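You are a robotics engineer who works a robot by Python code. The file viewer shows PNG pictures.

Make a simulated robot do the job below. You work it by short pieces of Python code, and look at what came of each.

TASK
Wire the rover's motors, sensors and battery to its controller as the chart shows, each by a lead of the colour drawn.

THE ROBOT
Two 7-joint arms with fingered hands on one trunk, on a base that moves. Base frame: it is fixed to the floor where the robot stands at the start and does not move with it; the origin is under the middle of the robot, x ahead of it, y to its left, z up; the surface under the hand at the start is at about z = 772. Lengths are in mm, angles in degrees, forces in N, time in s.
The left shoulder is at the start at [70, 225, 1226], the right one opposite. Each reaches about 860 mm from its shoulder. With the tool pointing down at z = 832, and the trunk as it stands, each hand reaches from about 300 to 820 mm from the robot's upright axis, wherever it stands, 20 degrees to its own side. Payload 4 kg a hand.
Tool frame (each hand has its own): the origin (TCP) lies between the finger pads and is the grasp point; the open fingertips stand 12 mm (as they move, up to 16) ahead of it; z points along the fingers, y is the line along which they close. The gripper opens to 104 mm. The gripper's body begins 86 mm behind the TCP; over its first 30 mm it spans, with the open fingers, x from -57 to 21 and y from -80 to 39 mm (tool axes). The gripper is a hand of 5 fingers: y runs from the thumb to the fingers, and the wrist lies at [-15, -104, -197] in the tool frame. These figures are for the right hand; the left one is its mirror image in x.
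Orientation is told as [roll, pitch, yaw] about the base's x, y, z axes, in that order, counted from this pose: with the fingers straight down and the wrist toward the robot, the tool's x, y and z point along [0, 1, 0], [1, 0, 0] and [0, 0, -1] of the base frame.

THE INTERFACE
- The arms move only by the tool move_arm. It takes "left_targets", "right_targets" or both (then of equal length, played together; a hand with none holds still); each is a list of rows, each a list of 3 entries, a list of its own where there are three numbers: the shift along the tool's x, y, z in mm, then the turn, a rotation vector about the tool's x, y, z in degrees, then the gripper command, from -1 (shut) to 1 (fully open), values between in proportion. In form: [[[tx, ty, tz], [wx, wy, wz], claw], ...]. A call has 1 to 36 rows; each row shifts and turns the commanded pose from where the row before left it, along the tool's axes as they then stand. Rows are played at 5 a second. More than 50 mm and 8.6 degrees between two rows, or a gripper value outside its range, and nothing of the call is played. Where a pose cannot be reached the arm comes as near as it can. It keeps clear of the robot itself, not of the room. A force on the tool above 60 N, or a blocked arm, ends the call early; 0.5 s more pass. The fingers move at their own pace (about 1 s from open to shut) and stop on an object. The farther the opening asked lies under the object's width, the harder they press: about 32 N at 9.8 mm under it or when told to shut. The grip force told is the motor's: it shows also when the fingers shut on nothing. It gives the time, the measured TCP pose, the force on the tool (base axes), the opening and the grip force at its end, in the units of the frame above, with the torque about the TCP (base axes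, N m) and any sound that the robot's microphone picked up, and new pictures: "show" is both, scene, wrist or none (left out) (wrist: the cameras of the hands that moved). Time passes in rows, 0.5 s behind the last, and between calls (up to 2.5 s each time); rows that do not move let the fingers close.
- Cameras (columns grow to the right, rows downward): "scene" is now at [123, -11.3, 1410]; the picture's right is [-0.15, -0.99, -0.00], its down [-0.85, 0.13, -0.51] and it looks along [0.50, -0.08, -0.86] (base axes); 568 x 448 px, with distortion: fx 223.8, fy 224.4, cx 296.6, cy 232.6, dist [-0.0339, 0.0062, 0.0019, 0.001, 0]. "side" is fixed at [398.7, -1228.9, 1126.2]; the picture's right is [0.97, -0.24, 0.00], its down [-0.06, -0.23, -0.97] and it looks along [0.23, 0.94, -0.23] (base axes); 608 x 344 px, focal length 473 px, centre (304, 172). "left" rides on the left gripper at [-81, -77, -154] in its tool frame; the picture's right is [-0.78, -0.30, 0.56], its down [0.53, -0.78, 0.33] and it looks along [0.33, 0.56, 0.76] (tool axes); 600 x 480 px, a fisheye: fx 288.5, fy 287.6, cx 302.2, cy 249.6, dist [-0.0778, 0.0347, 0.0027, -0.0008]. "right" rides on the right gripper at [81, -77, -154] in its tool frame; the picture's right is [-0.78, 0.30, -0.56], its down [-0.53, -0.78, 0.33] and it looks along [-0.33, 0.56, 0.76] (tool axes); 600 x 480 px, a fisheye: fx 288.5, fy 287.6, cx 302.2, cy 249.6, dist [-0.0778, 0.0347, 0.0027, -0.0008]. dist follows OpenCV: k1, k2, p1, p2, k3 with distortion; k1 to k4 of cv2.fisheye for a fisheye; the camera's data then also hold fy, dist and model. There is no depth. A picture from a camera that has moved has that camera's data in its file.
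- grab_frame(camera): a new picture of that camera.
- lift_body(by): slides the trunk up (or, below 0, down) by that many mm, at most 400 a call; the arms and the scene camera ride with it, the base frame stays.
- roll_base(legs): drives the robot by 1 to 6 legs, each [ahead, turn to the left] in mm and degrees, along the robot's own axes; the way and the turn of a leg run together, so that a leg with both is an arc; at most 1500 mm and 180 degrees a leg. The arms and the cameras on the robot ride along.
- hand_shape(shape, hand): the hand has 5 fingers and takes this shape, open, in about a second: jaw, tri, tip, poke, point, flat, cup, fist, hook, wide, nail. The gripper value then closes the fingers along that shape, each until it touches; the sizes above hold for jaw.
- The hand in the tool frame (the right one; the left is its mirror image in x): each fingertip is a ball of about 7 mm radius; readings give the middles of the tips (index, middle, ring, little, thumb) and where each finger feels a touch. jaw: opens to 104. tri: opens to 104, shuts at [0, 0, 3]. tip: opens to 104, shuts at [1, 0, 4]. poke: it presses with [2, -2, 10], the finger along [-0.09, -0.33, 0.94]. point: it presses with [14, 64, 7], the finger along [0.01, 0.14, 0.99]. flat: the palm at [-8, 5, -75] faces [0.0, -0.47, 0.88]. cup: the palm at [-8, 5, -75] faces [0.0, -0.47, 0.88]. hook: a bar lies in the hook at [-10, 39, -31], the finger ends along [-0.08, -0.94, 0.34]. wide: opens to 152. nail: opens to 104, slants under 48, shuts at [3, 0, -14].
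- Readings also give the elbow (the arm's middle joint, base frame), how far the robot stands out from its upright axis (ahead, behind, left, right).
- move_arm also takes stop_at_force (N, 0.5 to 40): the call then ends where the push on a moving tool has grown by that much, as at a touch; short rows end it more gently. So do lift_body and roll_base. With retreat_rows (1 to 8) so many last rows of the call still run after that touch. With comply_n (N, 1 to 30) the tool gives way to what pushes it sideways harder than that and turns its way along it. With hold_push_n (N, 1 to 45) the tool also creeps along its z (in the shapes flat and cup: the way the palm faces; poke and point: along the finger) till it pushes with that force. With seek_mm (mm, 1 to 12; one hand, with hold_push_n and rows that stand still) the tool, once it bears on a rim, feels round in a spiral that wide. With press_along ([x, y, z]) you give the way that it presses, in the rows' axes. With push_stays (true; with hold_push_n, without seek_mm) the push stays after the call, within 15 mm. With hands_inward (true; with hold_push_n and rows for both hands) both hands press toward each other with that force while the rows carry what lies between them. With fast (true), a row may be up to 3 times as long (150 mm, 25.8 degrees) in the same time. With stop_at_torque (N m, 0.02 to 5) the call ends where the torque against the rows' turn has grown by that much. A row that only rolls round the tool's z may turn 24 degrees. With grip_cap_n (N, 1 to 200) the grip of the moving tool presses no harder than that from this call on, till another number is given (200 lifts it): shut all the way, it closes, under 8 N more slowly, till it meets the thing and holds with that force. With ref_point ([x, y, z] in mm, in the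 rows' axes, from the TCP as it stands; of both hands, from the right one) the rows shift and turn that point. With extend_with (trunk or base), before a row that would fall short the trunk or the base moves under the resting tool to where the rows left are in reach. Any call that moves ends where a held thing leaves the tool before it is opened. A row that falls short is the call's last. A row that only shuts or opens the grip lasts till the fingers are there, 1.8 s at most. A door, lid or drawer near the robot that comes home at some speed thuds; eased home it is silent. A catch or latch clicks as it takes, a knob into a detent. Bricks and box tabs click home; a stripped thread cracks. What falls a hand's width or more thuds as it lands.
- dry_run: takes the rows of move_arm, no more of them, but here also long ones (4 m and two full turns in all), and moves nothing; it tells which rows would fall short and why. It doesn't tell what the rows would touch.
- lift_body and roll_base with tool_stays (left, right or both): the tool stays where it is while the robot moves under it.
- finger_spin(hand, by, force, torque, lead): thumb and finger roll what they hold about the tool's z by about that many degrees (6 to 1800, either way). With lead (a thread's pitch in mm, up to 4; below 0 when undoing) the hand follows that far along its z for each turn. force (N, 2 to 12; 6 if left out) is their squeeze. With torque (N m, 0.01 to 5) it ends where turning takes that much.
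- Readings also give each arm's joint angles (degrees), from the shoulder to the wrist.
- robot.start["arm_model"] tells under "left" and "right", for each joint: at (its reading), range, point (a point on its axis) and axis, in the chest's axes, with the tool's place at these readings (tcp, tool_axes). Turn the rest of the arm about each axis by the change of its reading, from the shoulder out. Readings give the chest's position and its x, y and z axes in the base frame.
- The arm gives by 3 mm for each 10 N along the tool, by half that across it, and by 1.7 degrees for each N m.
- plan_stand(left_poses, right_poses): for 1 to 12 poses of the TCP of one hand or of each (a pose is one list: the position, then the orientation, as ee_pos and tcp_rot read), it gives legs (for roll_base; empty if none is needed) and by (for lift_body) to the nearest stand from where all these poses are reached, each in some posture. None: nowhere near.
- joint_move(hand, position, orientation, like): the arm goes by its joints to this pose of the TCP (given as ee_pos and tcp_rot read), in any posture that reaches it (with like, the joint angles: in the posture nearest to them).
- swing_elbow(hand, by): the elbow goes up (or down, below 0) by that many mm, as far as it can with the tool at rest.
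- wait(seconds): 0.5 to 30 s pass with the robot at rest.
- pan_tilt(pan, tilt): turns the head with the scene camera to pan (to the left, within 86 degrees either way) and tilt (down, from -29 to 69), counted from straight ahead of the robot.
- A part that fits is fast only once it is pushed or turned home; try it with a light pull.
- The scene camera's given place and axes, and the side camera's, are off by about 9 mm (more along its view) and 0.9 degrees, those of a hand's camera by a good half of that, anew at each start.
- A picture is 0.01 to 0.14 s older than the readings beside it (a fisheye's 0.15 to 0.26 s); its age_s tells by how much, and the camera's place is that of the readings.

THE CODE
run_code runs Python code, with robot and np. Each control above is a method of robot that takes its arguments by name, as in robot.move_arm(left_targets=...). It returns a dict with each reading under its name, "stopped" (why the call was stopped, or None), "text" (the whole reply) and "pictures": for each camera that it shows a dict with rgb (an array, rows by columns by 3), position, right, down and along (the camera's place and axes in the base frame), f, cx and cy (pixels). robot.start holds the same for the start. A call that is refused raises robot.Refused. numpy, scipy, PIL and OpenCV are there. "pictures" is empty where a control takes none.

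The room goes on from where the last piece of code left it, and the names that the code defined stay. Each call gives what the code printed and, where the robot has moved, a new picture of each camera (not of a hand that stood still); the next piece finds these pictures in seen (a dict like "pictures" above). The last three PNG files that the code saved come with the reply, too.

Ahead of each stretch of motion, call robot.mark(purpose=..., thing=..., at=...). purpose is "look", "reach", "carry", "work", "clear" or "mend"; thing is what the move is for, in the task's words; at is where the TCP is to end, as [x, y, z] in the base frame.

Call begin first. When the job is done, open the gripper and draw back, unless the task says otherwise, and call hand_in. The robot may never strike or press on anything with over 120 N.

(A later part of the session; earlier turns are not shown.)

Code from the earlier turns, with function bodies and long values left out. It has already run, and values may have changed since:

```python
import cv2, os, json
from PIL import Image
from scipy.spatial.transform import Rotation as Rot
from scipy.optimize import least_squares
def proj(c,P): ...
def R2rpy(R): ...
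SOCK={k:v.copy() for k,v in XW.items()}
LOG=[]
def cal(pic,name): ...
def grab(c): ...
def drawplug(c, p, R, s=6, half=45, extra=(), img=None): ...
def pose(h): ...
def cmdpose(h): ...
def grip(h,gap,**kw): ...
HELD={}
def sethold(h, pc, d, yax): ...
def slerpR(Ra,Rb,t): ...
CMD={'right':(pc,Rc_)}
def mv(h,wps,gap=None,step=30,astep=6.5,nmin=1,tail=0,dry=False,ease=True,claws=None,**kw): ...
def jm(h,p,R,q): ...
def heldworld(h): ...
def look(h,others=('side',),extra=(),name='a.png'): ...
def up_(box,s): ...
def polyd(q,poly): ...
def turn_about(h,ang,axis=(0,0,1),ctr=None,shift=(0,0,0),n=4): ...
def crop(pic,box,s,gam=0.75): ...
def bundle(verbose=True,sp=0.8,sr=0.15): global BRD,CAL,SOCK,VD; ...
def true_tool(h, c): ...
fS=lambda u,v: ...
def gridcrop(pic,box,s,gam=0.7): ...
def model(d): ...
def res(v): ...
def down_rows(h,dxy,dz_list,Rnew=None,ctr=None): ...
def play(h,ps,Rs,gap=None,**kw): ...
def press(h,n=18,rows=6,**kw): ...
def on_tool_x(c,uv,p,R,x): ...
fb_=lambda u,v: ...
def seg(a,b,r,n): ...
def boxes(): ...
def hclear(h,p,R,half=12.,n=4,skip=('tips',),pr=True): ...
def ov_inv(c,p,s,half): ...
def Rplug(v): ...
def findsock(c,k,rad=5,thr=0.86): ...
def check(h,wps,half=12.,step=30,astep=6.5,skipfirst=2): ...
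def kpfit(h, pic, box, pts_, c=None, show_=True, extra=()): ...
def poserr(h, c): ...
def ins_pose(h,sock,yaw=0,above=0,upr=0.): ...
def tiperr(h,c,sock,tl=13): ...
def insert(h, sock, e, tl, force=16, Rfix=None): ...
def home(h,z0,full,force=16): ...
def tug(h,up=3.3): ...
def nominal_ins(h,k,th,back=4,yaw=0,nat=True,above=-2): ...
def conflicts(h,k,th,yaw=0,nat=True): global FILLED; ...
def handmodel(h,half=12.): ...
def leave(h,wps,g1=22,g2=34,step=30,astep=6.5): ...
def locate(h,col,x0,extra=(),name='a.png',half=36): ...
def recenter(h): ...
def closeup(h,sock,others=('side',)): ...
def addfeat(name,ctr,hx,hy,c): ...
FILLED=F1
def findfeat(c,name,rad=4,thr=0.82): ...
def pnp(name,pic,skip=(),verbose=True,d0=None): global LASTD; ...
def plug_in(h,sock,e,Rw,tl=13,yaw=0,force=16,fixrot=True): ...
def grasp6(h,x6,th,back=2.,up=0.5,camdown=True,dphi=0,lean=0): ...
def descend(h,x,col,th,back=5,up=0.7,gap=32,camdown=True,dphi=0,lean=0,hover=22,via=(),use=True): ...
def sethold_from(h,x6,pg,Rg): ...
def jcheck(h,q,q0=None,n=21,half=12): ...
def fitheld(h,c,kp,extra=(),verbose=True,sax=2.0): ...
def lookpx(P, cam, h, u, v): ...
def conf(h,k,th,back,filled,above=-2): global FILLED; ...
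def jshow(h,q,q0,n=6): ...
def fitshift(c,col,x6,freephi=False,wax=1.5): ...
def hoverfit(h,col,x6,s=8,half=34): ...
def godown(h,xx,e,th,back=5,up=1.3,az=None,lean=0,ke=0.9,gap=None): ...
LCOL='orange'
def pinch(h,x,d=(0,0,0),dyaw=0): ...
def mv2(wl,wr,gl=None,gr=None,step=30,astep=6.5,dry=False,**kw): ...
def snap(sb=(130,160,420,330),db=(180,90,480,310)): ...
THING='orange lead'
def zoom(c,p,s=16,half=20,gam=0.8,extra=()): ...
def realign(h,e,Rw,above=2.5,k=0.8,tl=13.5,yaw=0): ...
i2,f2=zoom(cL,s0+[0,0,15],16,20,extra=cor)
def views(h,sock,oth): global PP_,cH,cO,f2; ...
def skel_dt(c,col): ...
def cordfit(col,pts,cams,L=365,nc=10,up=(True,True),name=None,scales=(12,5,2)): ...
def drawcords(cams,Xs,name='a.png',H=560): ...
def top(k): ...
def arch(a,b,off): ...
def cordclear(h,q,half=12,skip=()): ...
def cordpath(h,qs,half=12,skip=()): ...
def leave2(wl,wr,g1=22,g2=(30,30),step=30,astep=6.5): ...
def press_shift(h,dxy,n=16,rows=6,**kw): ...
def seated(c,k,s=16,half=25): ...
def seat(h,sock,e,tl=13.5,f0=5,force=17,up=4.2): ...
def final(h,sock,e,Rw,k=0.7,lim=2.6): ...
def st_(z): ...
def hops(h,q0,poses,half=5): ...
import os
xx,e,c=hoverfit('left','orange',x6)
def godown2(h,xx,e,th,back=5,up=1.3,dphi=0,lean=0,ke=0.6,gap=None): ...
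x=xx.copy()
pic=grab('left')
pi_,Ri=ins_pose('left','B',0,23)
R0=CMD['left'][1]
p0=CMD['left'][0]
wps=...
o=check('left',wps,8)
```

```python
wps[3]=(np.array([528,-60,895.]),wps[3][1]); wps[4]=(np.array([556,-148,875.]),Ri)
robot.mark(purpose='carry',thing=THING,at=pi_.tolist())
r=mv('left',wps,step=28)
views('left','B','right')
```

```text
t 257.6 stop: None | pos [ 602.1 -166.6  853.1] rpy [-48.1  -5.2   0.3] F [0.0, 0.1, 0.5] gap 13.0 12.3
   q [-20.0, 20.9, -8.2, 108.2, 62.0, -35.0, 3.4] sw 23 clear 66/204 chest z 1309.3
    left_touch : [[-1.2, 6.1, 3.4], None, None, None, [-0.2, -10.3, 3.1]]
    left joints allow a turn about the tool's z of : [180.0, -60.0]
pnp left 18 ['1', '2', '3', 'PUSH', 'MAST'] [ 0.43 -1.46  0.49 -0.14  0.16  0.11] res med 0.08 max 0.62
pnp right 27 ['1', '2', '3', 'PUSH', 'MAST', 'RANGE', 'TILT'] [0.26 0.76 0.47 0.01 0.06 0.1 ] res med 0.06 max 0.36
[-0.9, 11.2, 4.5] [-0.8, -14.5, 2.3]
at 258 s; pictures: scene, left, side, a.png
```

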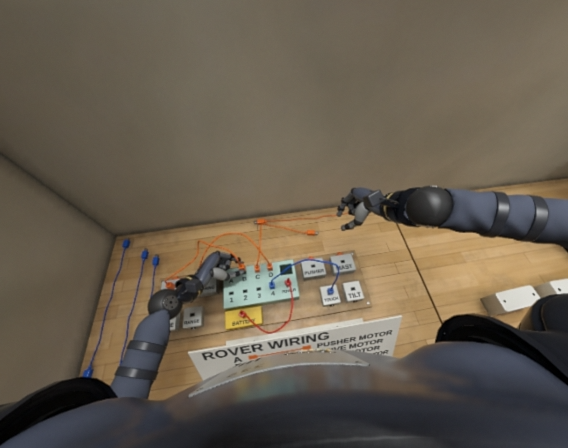

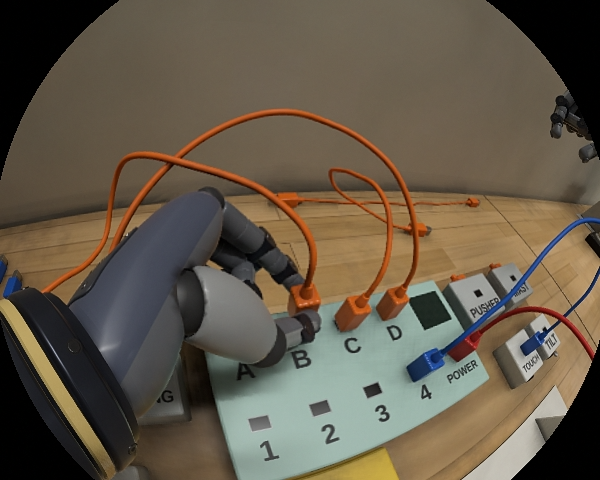

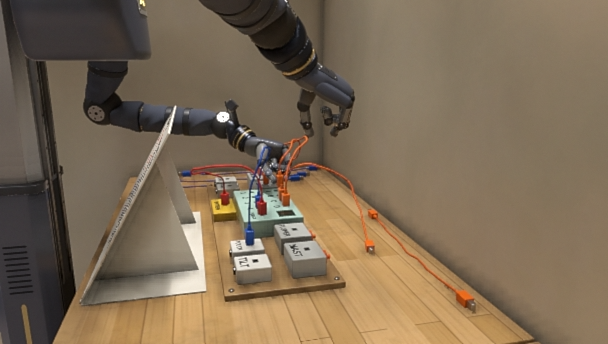

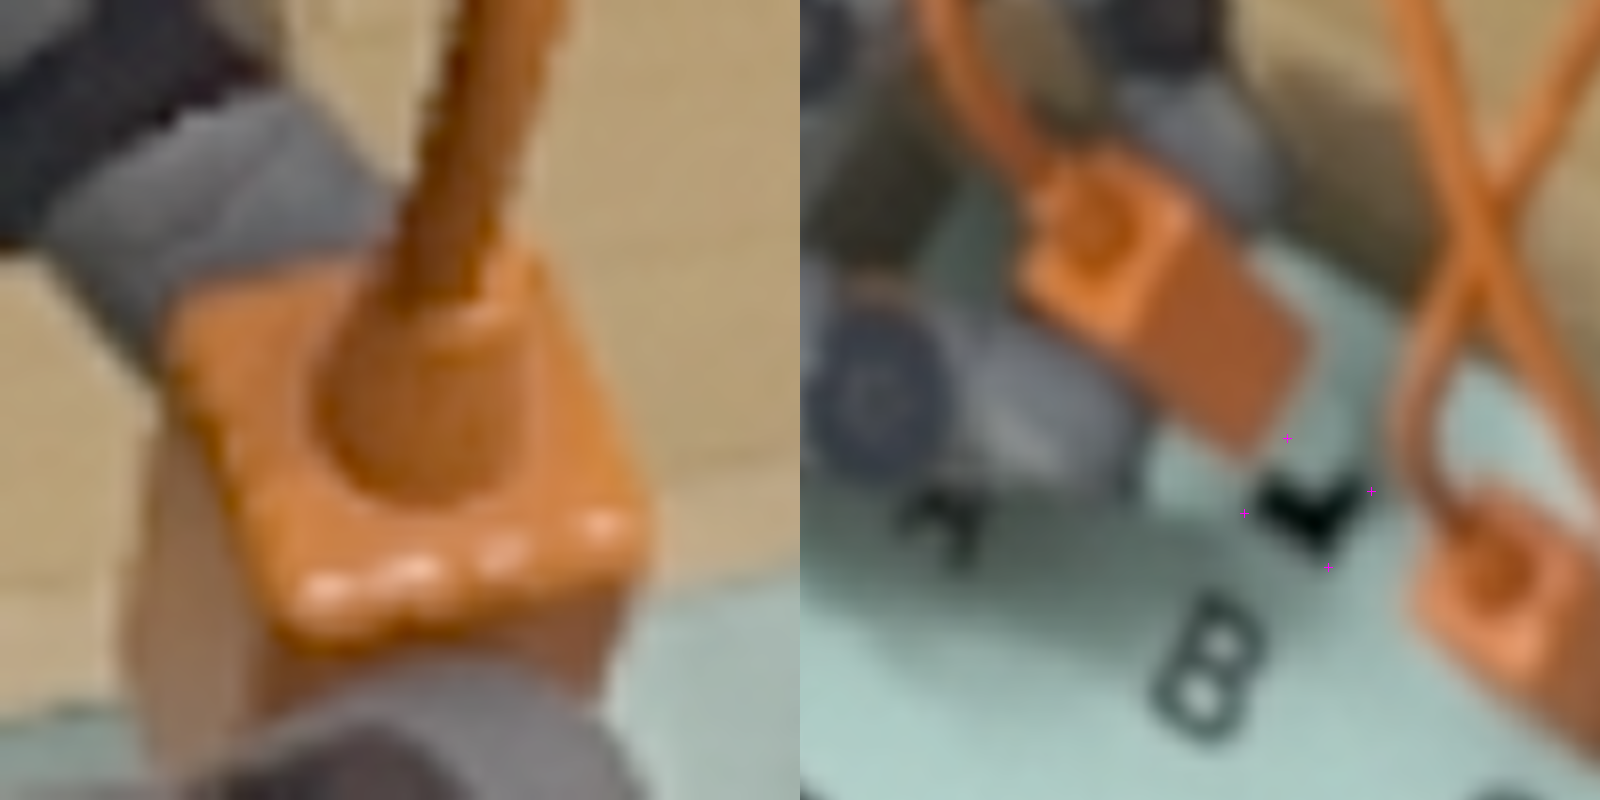

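```python
for i in range(2):
    kpfit('left',PP_['left'],(280,268),[(160,308),(545,243),(662,568),(288,662),(425,410),(445,303),(116,640)],c=cH,extra=[(cO,f2(325,345),(-13.5,-7.5,7.3),.5),(cO,f2(405,205),(-13.5,7.5,7.3),.5),(cO,f2(208,280),(-13.5,-7.5,-7.3),.6),(cO,f2(520,338),(13.5,7.5,7.3),.5),(cO,f2(440,472),(13.5,-7.5,7.3),.5)])
e,Rw=tiperr('left',cH,'B',13.5); print(true_tool('left',cH)[0],CMD['left'][0])
Image.fromarray(np.hstack([seated(cH,'C'),seated(cO,'C')])).save('b.png')
```

```text
held change [-1.51 -0.74 -0.96  0.78 -4.09  2.88] res [ 1.6  0.6 -0.9  0.2 -0.5  0.  -0.  -1.5 -1.2  3.2  1.1 -0.8 -0.1  0.1 -2.2 -0.2 -2.1 -0.3  1.   0.4  1.1 -0.   1.7  0.1]
held [ 1.95 -3.6   4.69] [ 0.69 -0.04  0.72] [0.02 1.   0.03]
held change [-0.31 -0.17 -0.06  0.01 -0.15  0.05] res [ 1.5  0.6 -0.9  0.1 -0.5  0.1 -0.1 -1.4 -1.1  3.2  1.1 -0.8 -0.   0.1 -2.6 -0.3 -2.6 -0.4  0.7  0.4  0.7 -0.   1.4  0. ]
held [ 1.78 -3.76  4.42] [ 0.69 -0.04  0.72] [0.02 1.   0.03]
tip-socket [ 4.36 -3.49  9.39] axis [ 0.05 -0.08 -1.  ] yaw -0.5
[ 602.78 -167.67  853.71] [ 598.83 -165.21  855.75]
at 258 s; pictures: k.png, b.png
```

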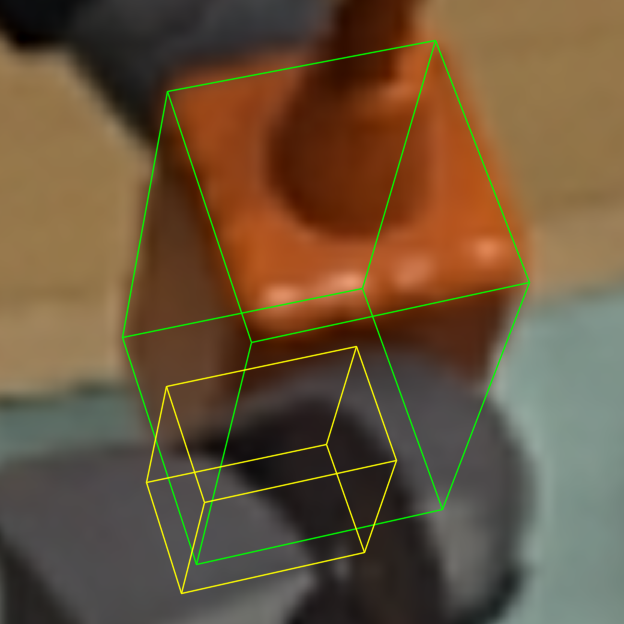

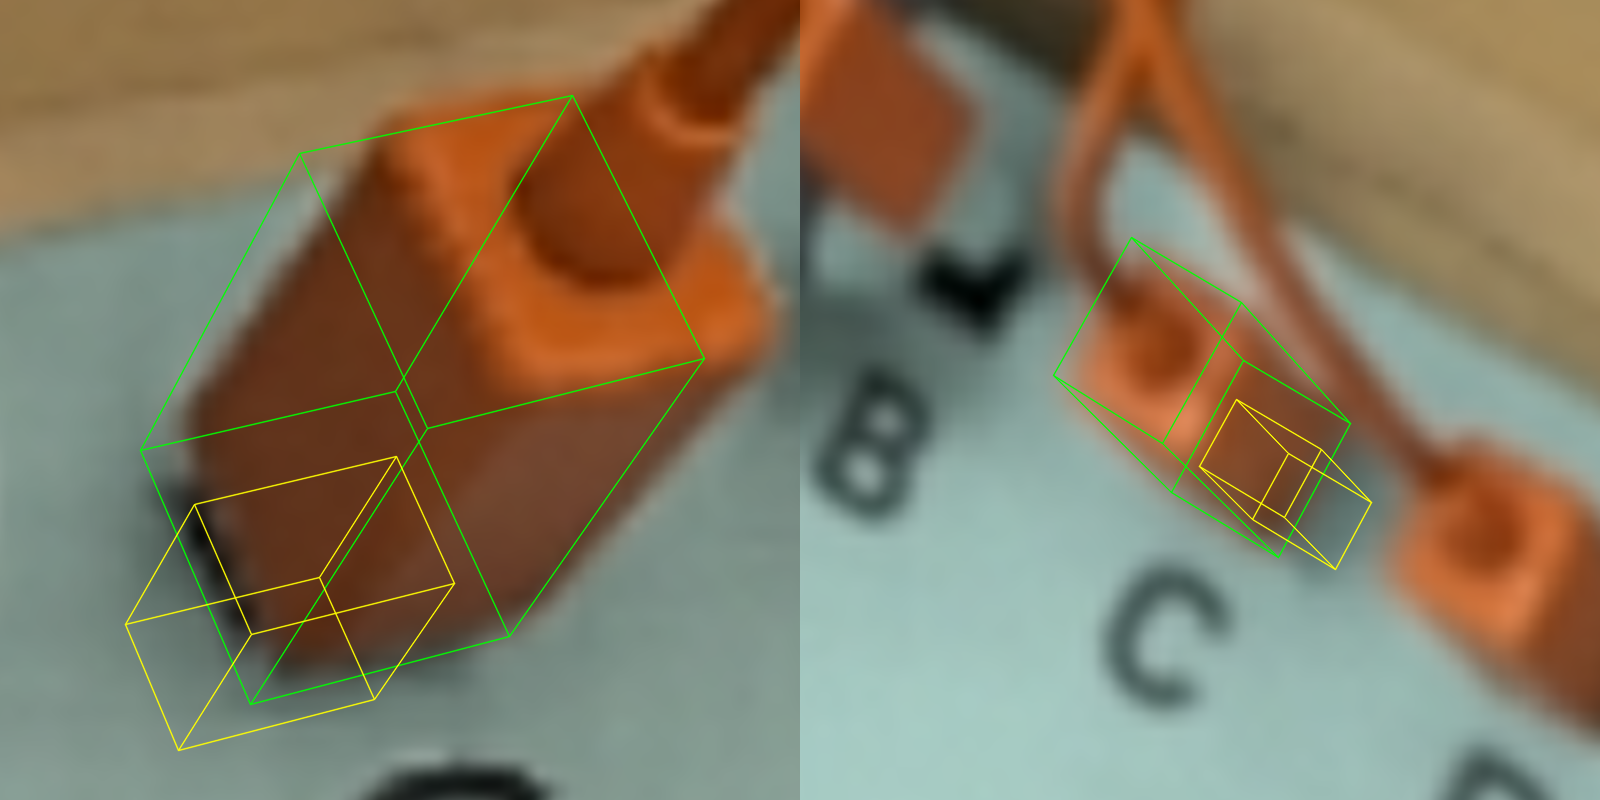

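```python
Image.fromarray(np.vstack([np.hstack([seated(cH,'D'),seated(cO,'D')]),np.hstack([seated(cH,'4'),seated(cH,'POW')])])).resize((1200,1200)).save('a.png')
i1,fa=zoom(cH,SOCK['C']+[0,0,13.5],16,25,0.6); i2,fb=zoom(cO,SOCK['C']+[0,0,13.5],16,25,0.8)
Image.fromarray(np.hstack([i1,i2])).save('b.png')
print([ (i,l[0],l[1][:400]) for i,l in enumerate(LOG) if 'heard' in l[1]].__len__())
import re
for i,l in enumerate(LOG):
    if 'heard' in l[1]: print(i,l[0],re.findall(r'heard[^\n]*',l[1]),l[1][:60].replace('\n',' '))
```

```text
Traceback (most recent call last):
  File "code178", line 4, in <module>
    print([ (i,l[0],l[1][:400]) for i,l in enumerate(LOG) if 'heard' in l[1]].__len__())
                    ~~~~^^^^^^
KeyError: slice(None, 400, None)
at 258 s; pictures: a.png, b.png
```

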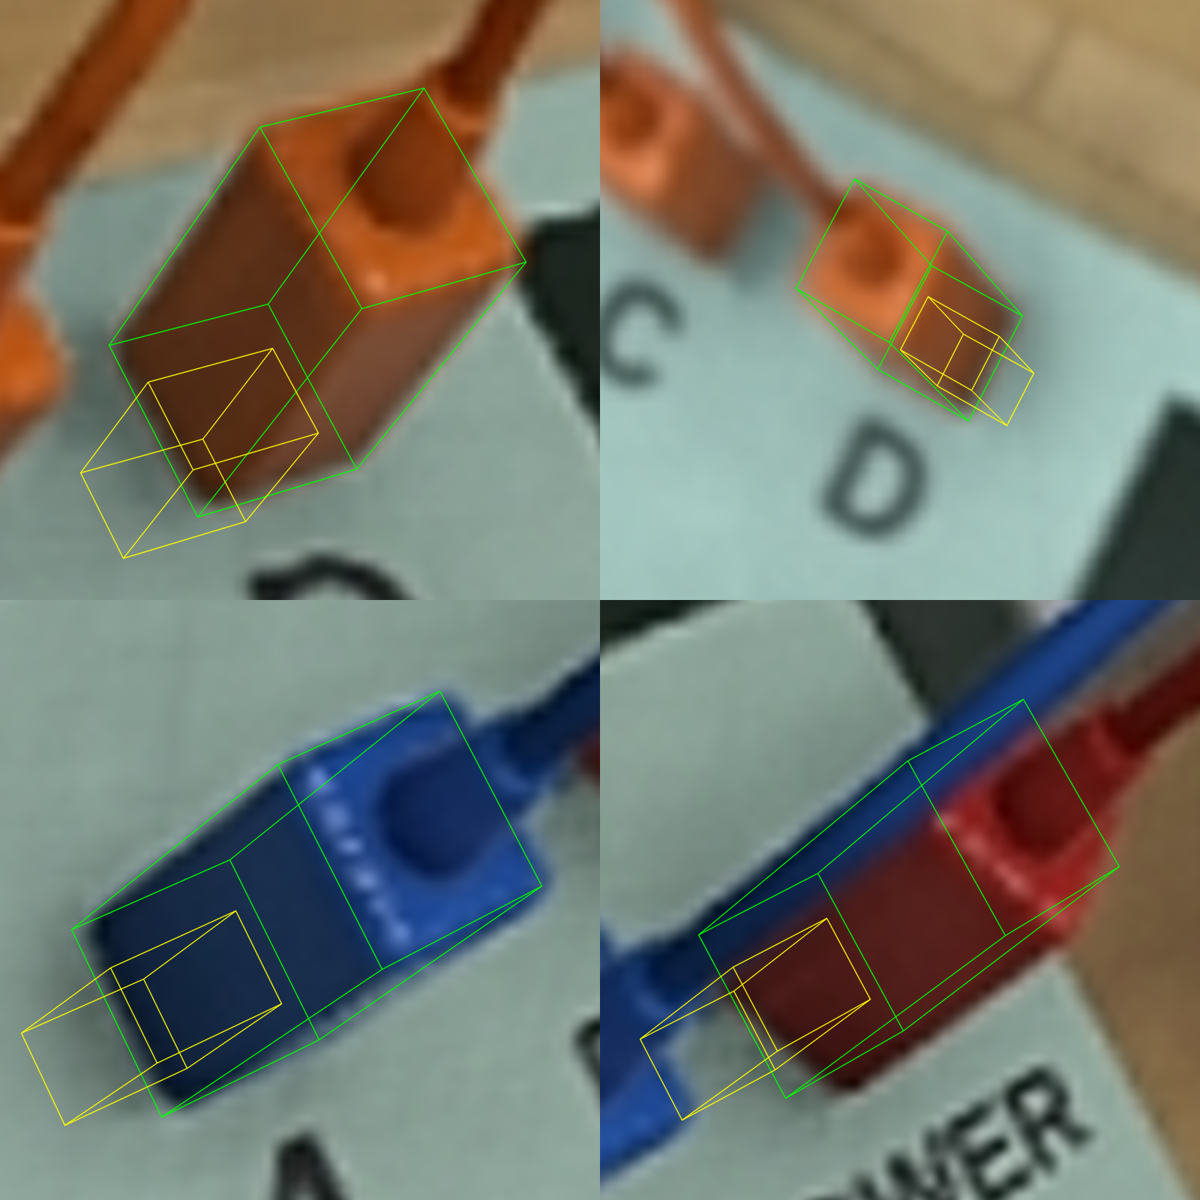

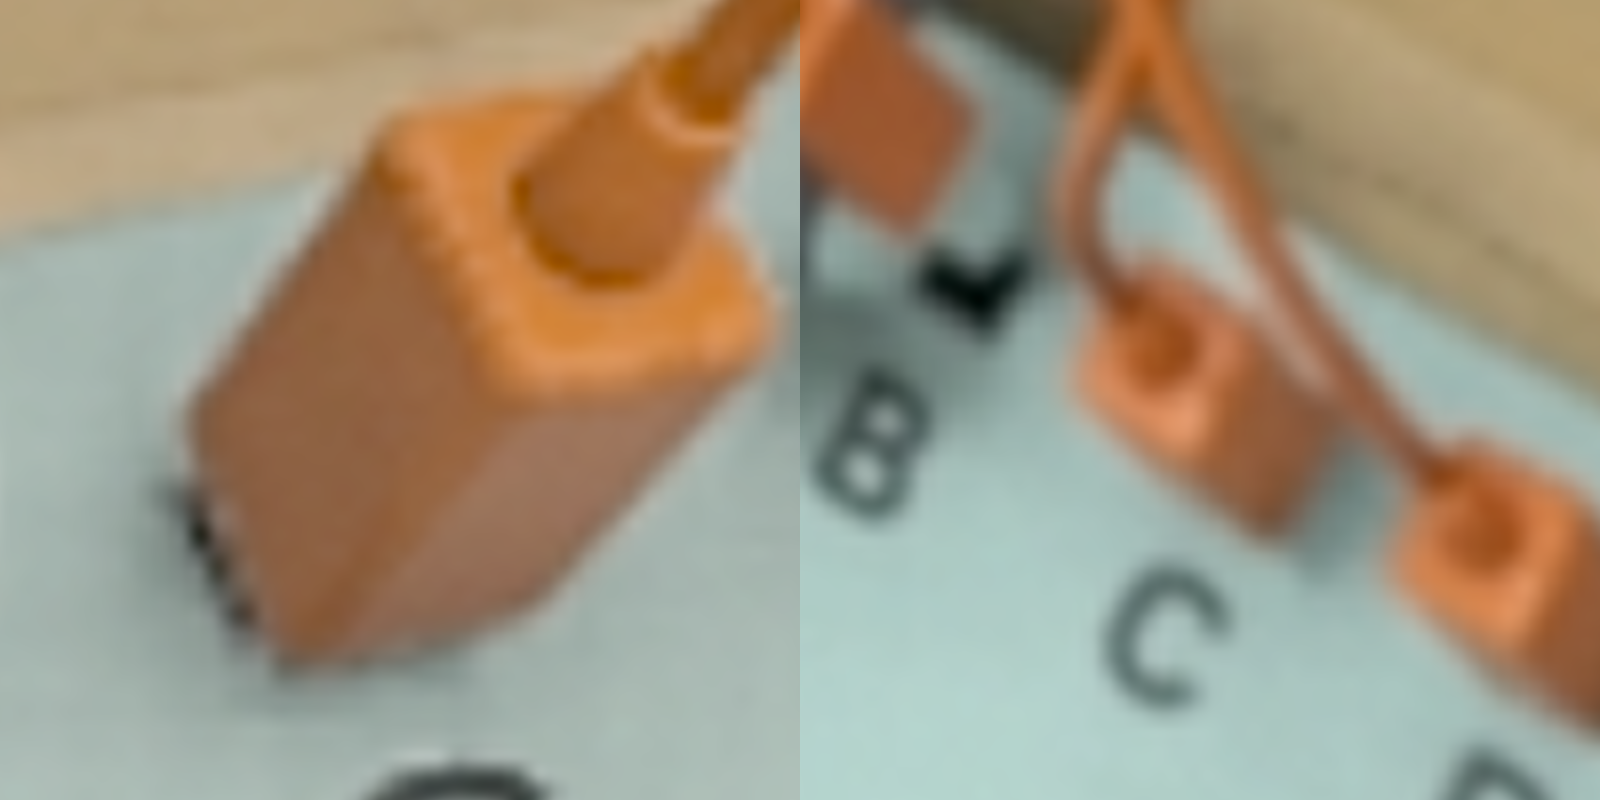

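```python
def fit6(k,obs):
    def un(v): return SOCK[k]+v[:3],Rot.from_rotvec(np.radians(v[3:])).as_matrix()
    def res(v):
        p,R=un(v); return np.concatenate([(proj(c,p+R@np.array([a*7.5,b*7.3,z]))[0]-uv)/s for c,uv,(a,b,z),s in obs])
    so=least_squares(res,np.zeros(6)); print(k,'shoulder offset',so.x[:3].round(2),'rot',so.x[3:].round(1),'res',so.fun.round(1)); return un(so.x)
obs=[(cH,fa(382,112),(1,1,27),.5),(cH,fa(512,402),(-1,1,27),.5),(cH,fa(790,335),(-1,-1,27),.5),(cH,fa(180,415),(1,1,0),.5),(cH,fa(283,684),(-1,1,0),.5),(cH,fa(548,610),(-1,-1,0),.5),
(cO,fb(262,388),(-1,1,27),.5),(cO,fb(343,250),(1,1,27),.5),(cO,fb(455,305),(1,-1,27),.7),(cO,fb(385,455),(-1,-1,27),.5),(cO,fb(480,558),(-1,-1,0),.5),(cO,fb(548,425),(1,-1,0),.8)]
fit6('C',obs)
for i,l in enumerate(LOG):
    if 'heard' in l[1]: print(i,l[0],l[1]['heard'],l[1].get('time'),l[1].get('t'), l[1]['left_ee_pos'] if 'left_ee_pos' in l[1] else '',l[1].get('right_ee_pos'))
```

```text
C shoulder offset [-0.   -1.39  2.14] rot [ 4.  -1.3  0.6] res [ 0.3  0.8  0.5 -0.7 -1.2  0.1 -0.   0.3  1.2 -1.  -0.7  0.6  0.2 -0.3 -0.4 -0.7 -0.   0.8 -0.7  0.3  0.4 -0.1  0.4 -0.3]
13 press snap None 33.4 [728.3, -162.7, 1096.8] [536.9, -307.3, 825.8]
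25 press snap None 59.0 [469.9, -151.3, 815.5] [683.7, -664.8, 931.7]
35 press snap None 78.9 [536.7, -246.5, 828.2] [683.8, -664.9, 931.9]
49 press snap None 103.4 [608.1, -150.0, 976.5] [494.1, -430.7, 817.5]
72 press snap None 143.0 [595.4, -207.4, 854.1] [585.5, -496.4, 829.0]
76 press snap None 149.8 [596.5, -208.4, 824.3] [582.9, -495.3, 833.3]
109 press snap None 216.9 [577.6, 4.6, 898.8] [598.2, -258.5, 829.2]
111 leave pop None 223.2 [579.7, 5.9, 897.6] [619.8, -462.3, 1010.0]
121 press snap None 243.2 [586.5, 64.0, 827.3] [618.3, -463.1, 1009.4]
at 258 s; pictures: none, as the robot has not moved
```

```python
ims=[];FF={}
for k in('D','4','POW'):
    i1,FF[k,0]=zoom(cH,SOCK[k]+[0,0,13.5],16,22,0.6); i2,FF[k,1]=zoom(cO,SOCK[k]+[0,0,13.5],16,22,0.7)
    Image.fromarray(np.hstack([i1,i2])).save({'D':'a','4':'b','POW':'c'}[k]+'.png')
```

```text
at 258 s; pictures: a.png, b.png, c.png
```

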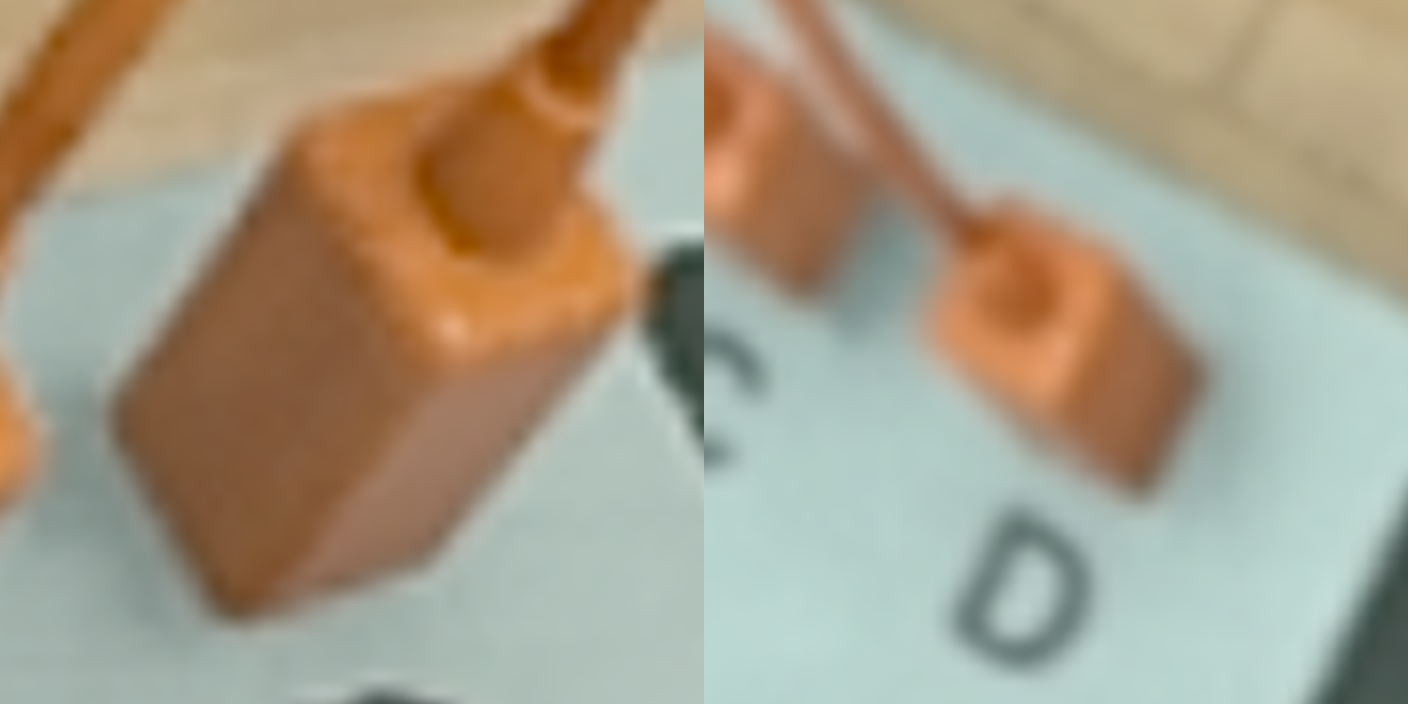

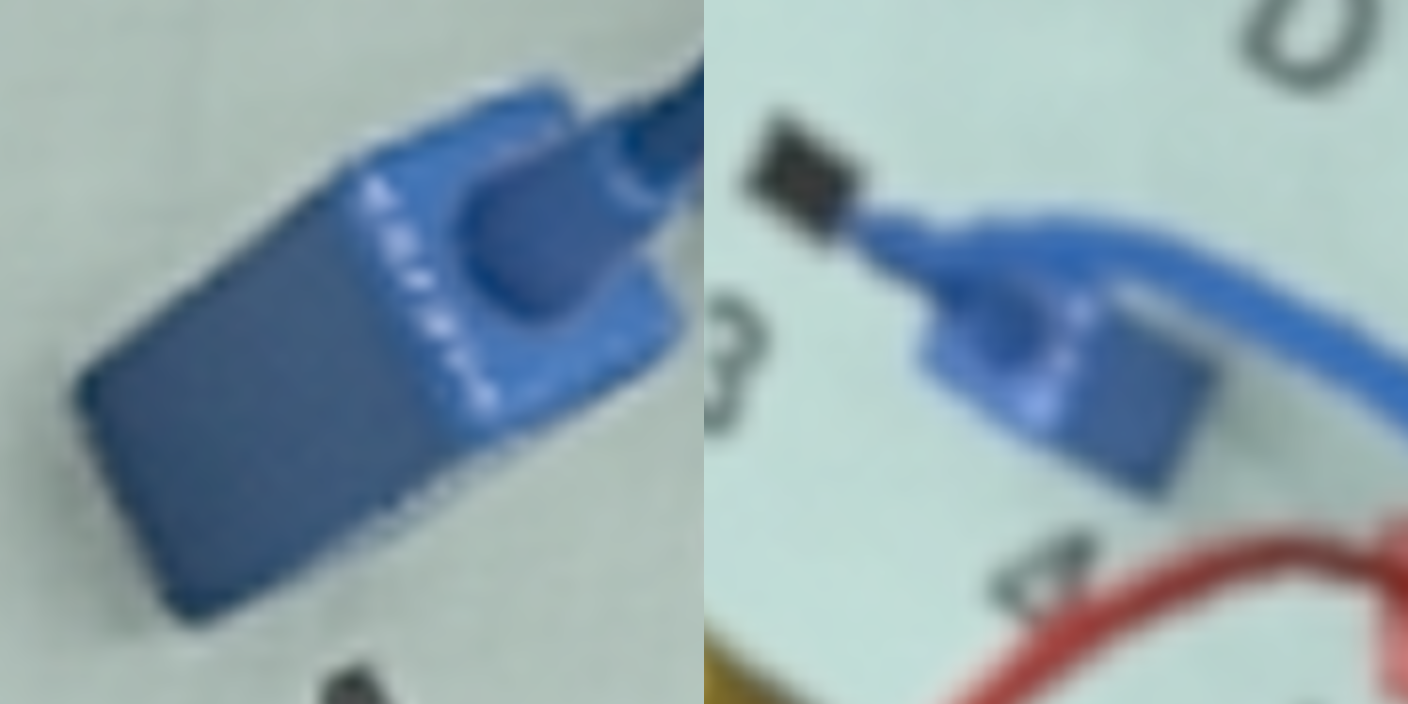

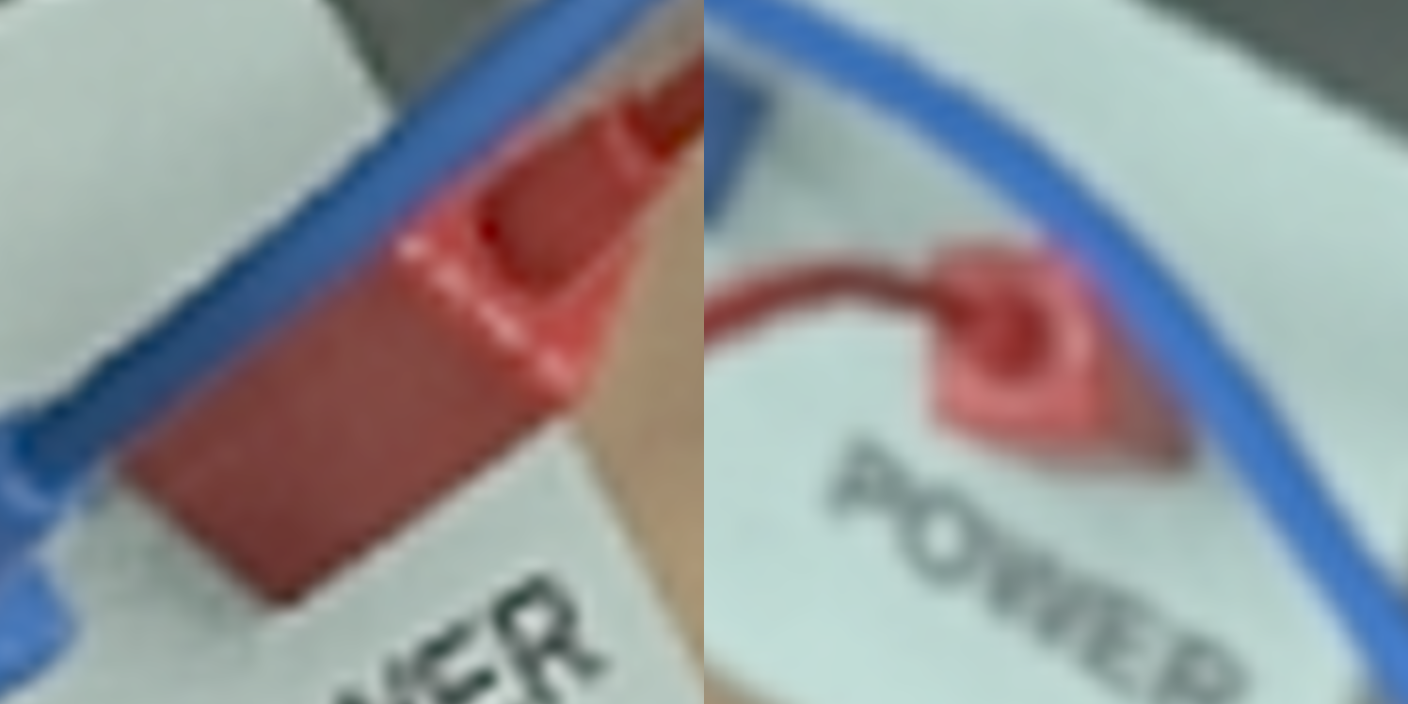

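```python
fa_,fb_2=FF['D',0],FF['D',1]
fit6('D',[(cH,fa_(295,122),(1,1,27),.5),(cH,fa_(440,372),(-1,1,27),.5),(cH,fa_(648,288),(-1,-1,27),.5),(cH,fa_(105,415),(1,1,0),.5),(cH,fa_(228,632),(-1,1,0),.5),(cH,fa_(432,568),(-1,-1,0),.5),
(cO,fb_2(212,325),(-1,1,27),.5),(cO,fb_2(288,188),(1,1,27),.5),(cO,fb_2(410,250),(1,-1,27),.7),(cO,fb_2(345,400),(-1,-1,27),.5),(cO,fb_2(440,505),(-1,-1,0),.5),(cO,fb_2(512,372),(1,-1,0),.8)])
fa_,fb_2=FF['4',0],FF['4',1]
fit6('4',[(cH,fa_(345,160),(1,1,27),.5),(cH,fa_(470,450),(-1,1,27),.5),(cH,fa_(690,330),(-1,-1,27),.5),(cH,fa_(550,68),(1,-1,27),.5),(cH,fa_(70,388),(1,1,0),.5),(cH,fa_(188,640),(-1,1,0),.5),
(cO,fb_2(208,370),(-1,1,27),.5),(cO,fb_2(410,290),(1,-1,27),.7),(cO,fb_2(345,442),(-1,-1,27),.5),(cO,fb_2(455,505),(-1,-1,0),.5),(cO,fb_2(520,365),(1,-1,0),.8)])
fa_,fb_2=FF['POW',0],FF['POW',1]
fit6('POW',[(cH,fa_(385,240),(1,1,27),.7),(cH,fa_(572,408),(-1,1,27),.5),(cH,fa_(112,468),(1,1,0),.5),(cH,fa_(280,615),(-1,1,0),.5),
(cO,fb_2(225,420),(-1,1,27),.5),(cO,fb_2(222,248),(1,1,27),.5),(cO,fb_2(392,432),(-1,-1,27),.5),(cO,fb_2(495,470),(-1,-1,0),.6)])
print(os.listdir('.')[:60]); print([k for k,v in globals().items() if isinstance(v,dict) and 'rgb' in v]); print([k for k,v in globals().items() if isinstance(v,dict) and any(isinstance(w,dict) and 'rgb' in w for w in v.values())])
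```

```text
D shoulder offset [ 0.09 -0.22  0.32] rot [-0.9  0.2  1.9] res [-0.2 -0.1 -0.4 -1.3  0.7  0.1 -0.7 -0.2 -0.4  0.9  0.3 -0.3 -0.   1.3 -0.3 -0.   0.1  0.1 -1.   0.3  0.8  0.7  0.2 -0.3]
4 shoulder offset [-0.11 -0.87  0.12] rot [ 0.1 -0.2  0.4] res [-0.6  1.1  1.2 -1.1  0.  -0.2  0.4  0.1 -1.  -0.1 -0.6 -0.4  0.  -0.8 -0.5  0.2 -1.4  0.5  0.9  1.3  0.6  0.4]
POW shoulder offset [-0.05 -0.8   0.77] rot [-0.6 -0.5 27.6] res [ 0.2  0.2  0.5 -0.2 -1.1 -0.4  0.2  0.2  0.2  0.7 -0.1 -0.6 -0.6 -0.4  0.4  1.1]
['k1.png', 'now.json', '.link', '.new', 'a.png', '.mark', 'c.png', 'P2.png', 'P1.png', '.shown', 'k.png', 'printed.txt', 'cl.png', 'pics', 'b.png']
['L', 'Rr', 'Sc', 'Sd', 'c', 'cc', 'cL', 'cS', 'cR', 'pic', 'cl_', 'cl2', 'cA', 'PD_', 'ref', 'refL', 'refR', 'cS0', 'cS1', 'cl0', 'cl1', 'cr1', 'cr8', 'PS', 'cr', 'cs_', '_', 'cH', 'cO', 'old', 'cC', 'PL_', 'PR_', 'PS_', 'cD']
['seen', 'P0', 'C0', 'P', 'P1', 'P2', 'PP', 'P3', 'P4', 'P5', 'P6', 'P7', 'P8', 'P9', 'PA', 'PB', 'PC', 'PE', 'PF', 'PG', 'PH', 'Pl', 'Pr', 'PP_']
at 258 s; pictures: none, as the robot has not moved
```

```python
cands=[]
for nm in ['P0','P1','P2','PP','P3','P4','P5','P6','P7','P8','P9','PA','PB','PC']:
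    for cam,pic in globals()[nm].items():
        if cam in('left','right') and isinstance(pic,dict) and 'rgb' in pic:
            c=cal(pic,cam); d=np.linalg.norm(c['position']-SOCK['POW']); u=proj(c,SOCK['POW'])[0]
            if 0<u[0]<600 and 0<u[1]<480: cands.append((nm,cam,d,c))
print([(a,b,round(d)) for a,b,d,c in cands])
ims=[cv2.resize(zoom(c,SOCK['POW']+[0,10,8],8,int(np.clip(45*288/d,14,60)))[0],(380,380)) for a,b,d,c in cands[:12]]
while len(ims)%4: ims.append(ims[0]*0)
Image.fromarray(np.vstack([np.hstack(ims[i:i+4]) for i in range(0,len(ims),4)])).save('a.png')
```

```text
[('P0', 'right', 406), ('P1', 'right', 558), ('P1', 'left', 619), ('P2', 'right', 566), ('P2', 'left', 510), ('P3', 'left', 520), ('P3', 'right', 579), ('P4', 'left', 449), ('P7', 'right', 233), ('P7', 'left', 449), ('P8', 'right', 236), ('P8', 'left', 449), ('P9', 'right', 209), ('P9', 'left', 450), ('PA', 'left', 449)]
at 258 s; pictures: a.png
```

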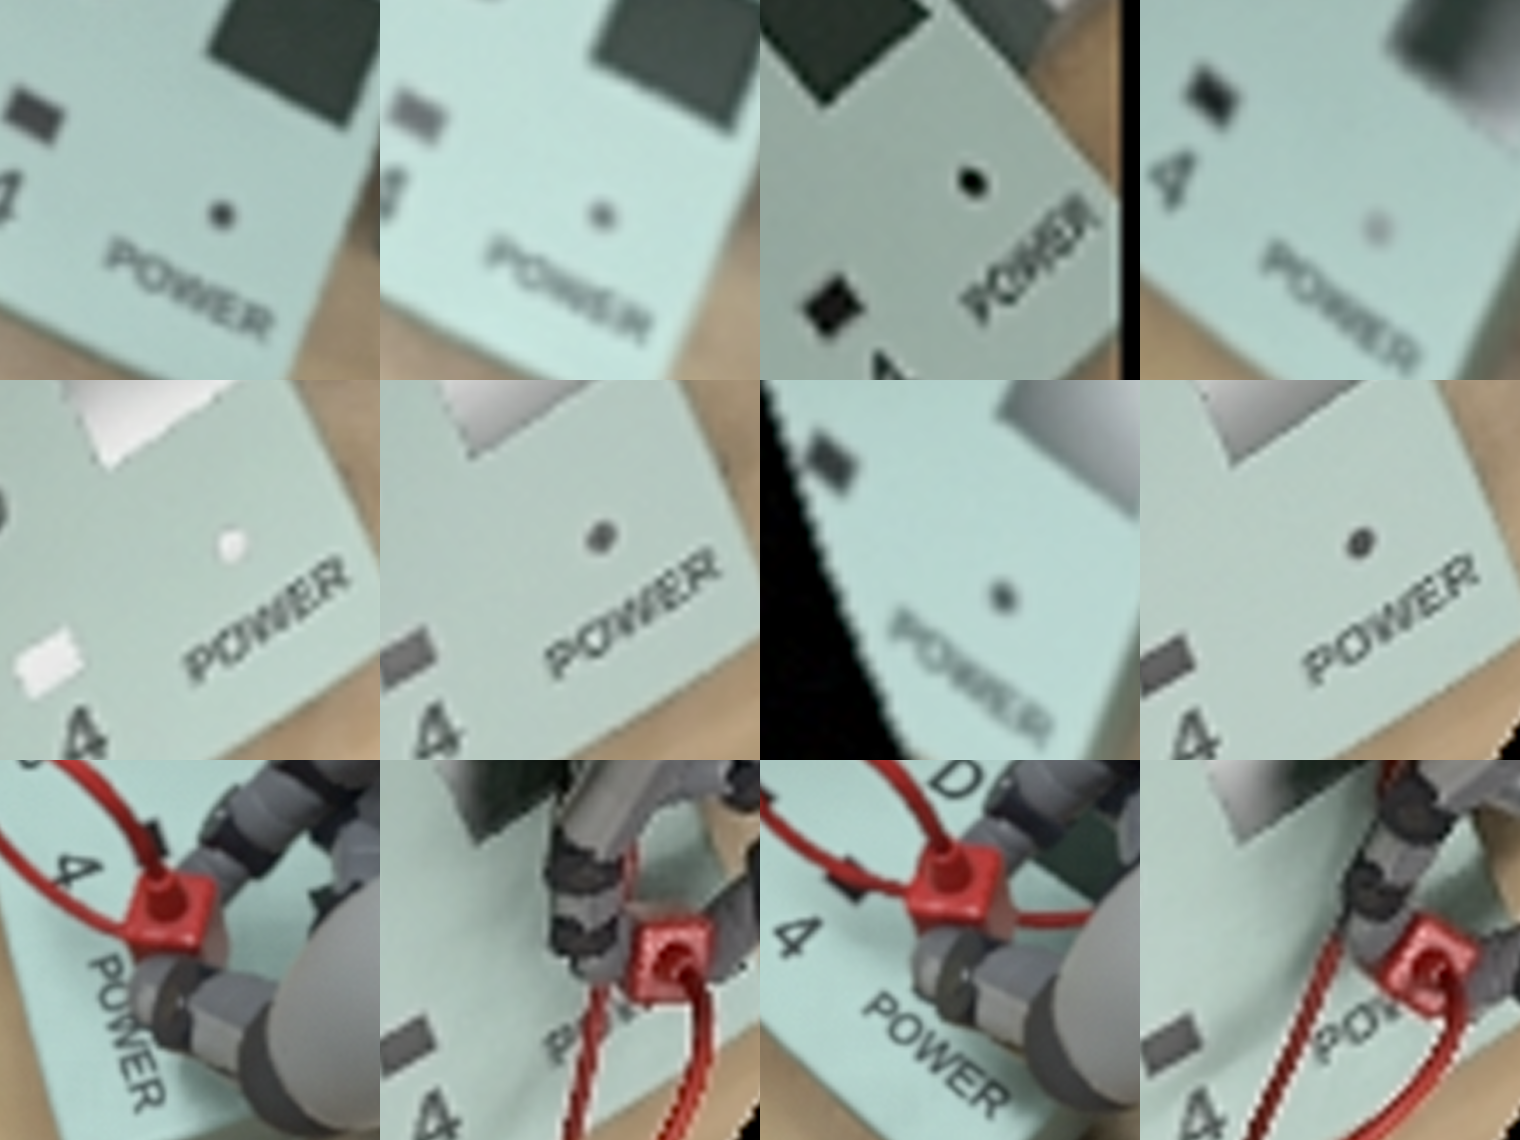

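```python
e,Rw=tiperr('left',cH,'B',13.5); ok=final('left','B',e,Rw,k=0.8); print(ok,FILLED)
```

```text
tip-socket [ 4.36 -3.49  9.39] axis [ 0.05 -0.08 -1.  ] yaw -0.5
t 258.3 stop: None | pos [ 597.5 -164.   846.4] rpy [-44.5  -3.1   0.4] F [0.6, -0.1, 0.1] gap 13.0 11.7
   q [-20.3, 19.3, -7.5, 110.0, 53.3, -38.7, 9.2] sw 21 clear 59/206 chest z 1309.3
    left_touch : [[-0.3, 6.3, 2.5], None, None, None, [0.0, -10.0, 2.9]]
    left joints allow a turn about the tool's z of : [190.0, -50.0]
   tips moved [[0.0, 0.0, 0.0], [0.0, 0.0, 0.0]]
pnp left 17 ['1', '2', '3', 'PUSH', 'MAST'] [-1.61 -1.44 -0.69  0.92  0.88 -0.63] res med 0.09 max 0.60
tip-socket [ 0.97 -0.65  5.25] axis [ 0.02 -0.04 -1.  ] yaw -0.0
t 259.9 stop: stopped in row 6 (left hand): the force on the tool changed by as much as was asked; the commanded pose now lies on the row's line, as far along as the tool got | pos [ 598.  -163.3  842. ] rpy [-44.5  -3.    0.3] F [0.0, 0.6, 1.9] gap 13.2 11.7
   q [-20.2, 19.6, -7.8, 109.2, 54.1, -38.0, 8.3] sw 22 clear 60/206 chest z 1309.3
    left_touch : [[-0.9, 7.2, 2.3], None, None, None, [-1.7, -9.4, 3.1]]
    left joints allow a turn about the tool's z of : [190.0, -50.0]
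    stopped in row 6 (left hand) : the force on the tool changed by as much as was asked; the commanded pose now lies on the row's line, as far along as the tool got
   tip in -0.8 of 13.5
False {'C', 'POW', 'BAT', 'STEER', 'D', '4', 'DRIVE', 'TOUCH'}
at 260 s; pictures: scene, left, side
```

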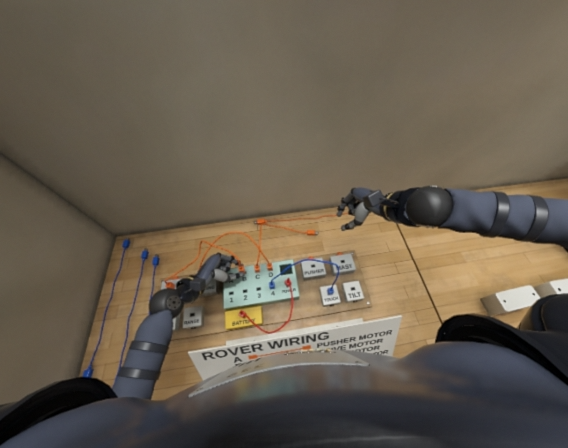

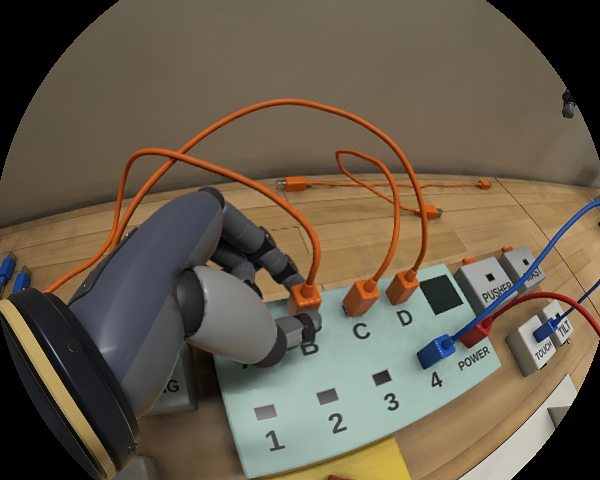

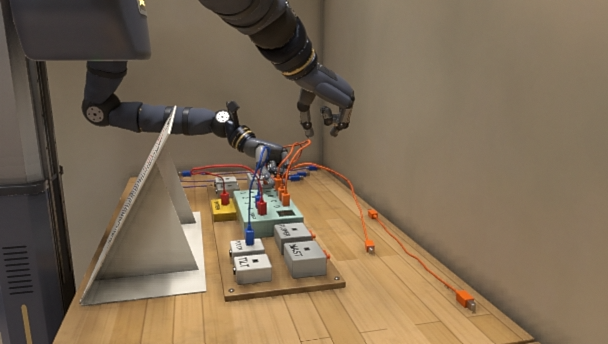

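```python
views('left','B','right'); e,Rw=tiperr('left',cH,'B',13.5); print(true_tool('left',cH)[0],CMD['left'][0])
pt,Rt=true_tool('left',cH); pw=pt+Rt@HELD['left'][0]
Image.fromarray(drawplug(cO,pw,Rw,20,20,extra=[SOCK['B']+[a*4.5,b*6.5,0] for a in(-1,1) for b in(-1,1)])[1]).save('b.png')
```

```text
pnp left 16 ['1', '2', '3', 'PUSH', 'MAST'] [ 0.4  -2.06 -0.28 -0.2   0.09 -0.05] res med 0.08 max 0.63
pnp right 27 ['1', '2', '3', 'PUSH', 'MAST', 'RANGE', 'TILT'] [-0.17  0.58  0.42  0.    0.07  0.08] res med 0.05 max 0.28
[-0.9, 11.2, 4.5] [-1.0, -15.2, 2.3]
tip-socket [-1.04  2.03 -1.13] axis [ 0.01 -0.01 -1.  ] yaw -0.2
[ 598.61 -164.07  843.28] [ 596.76 -163.22  843.72]
at 260 s; pictures: a.png, b.png
```

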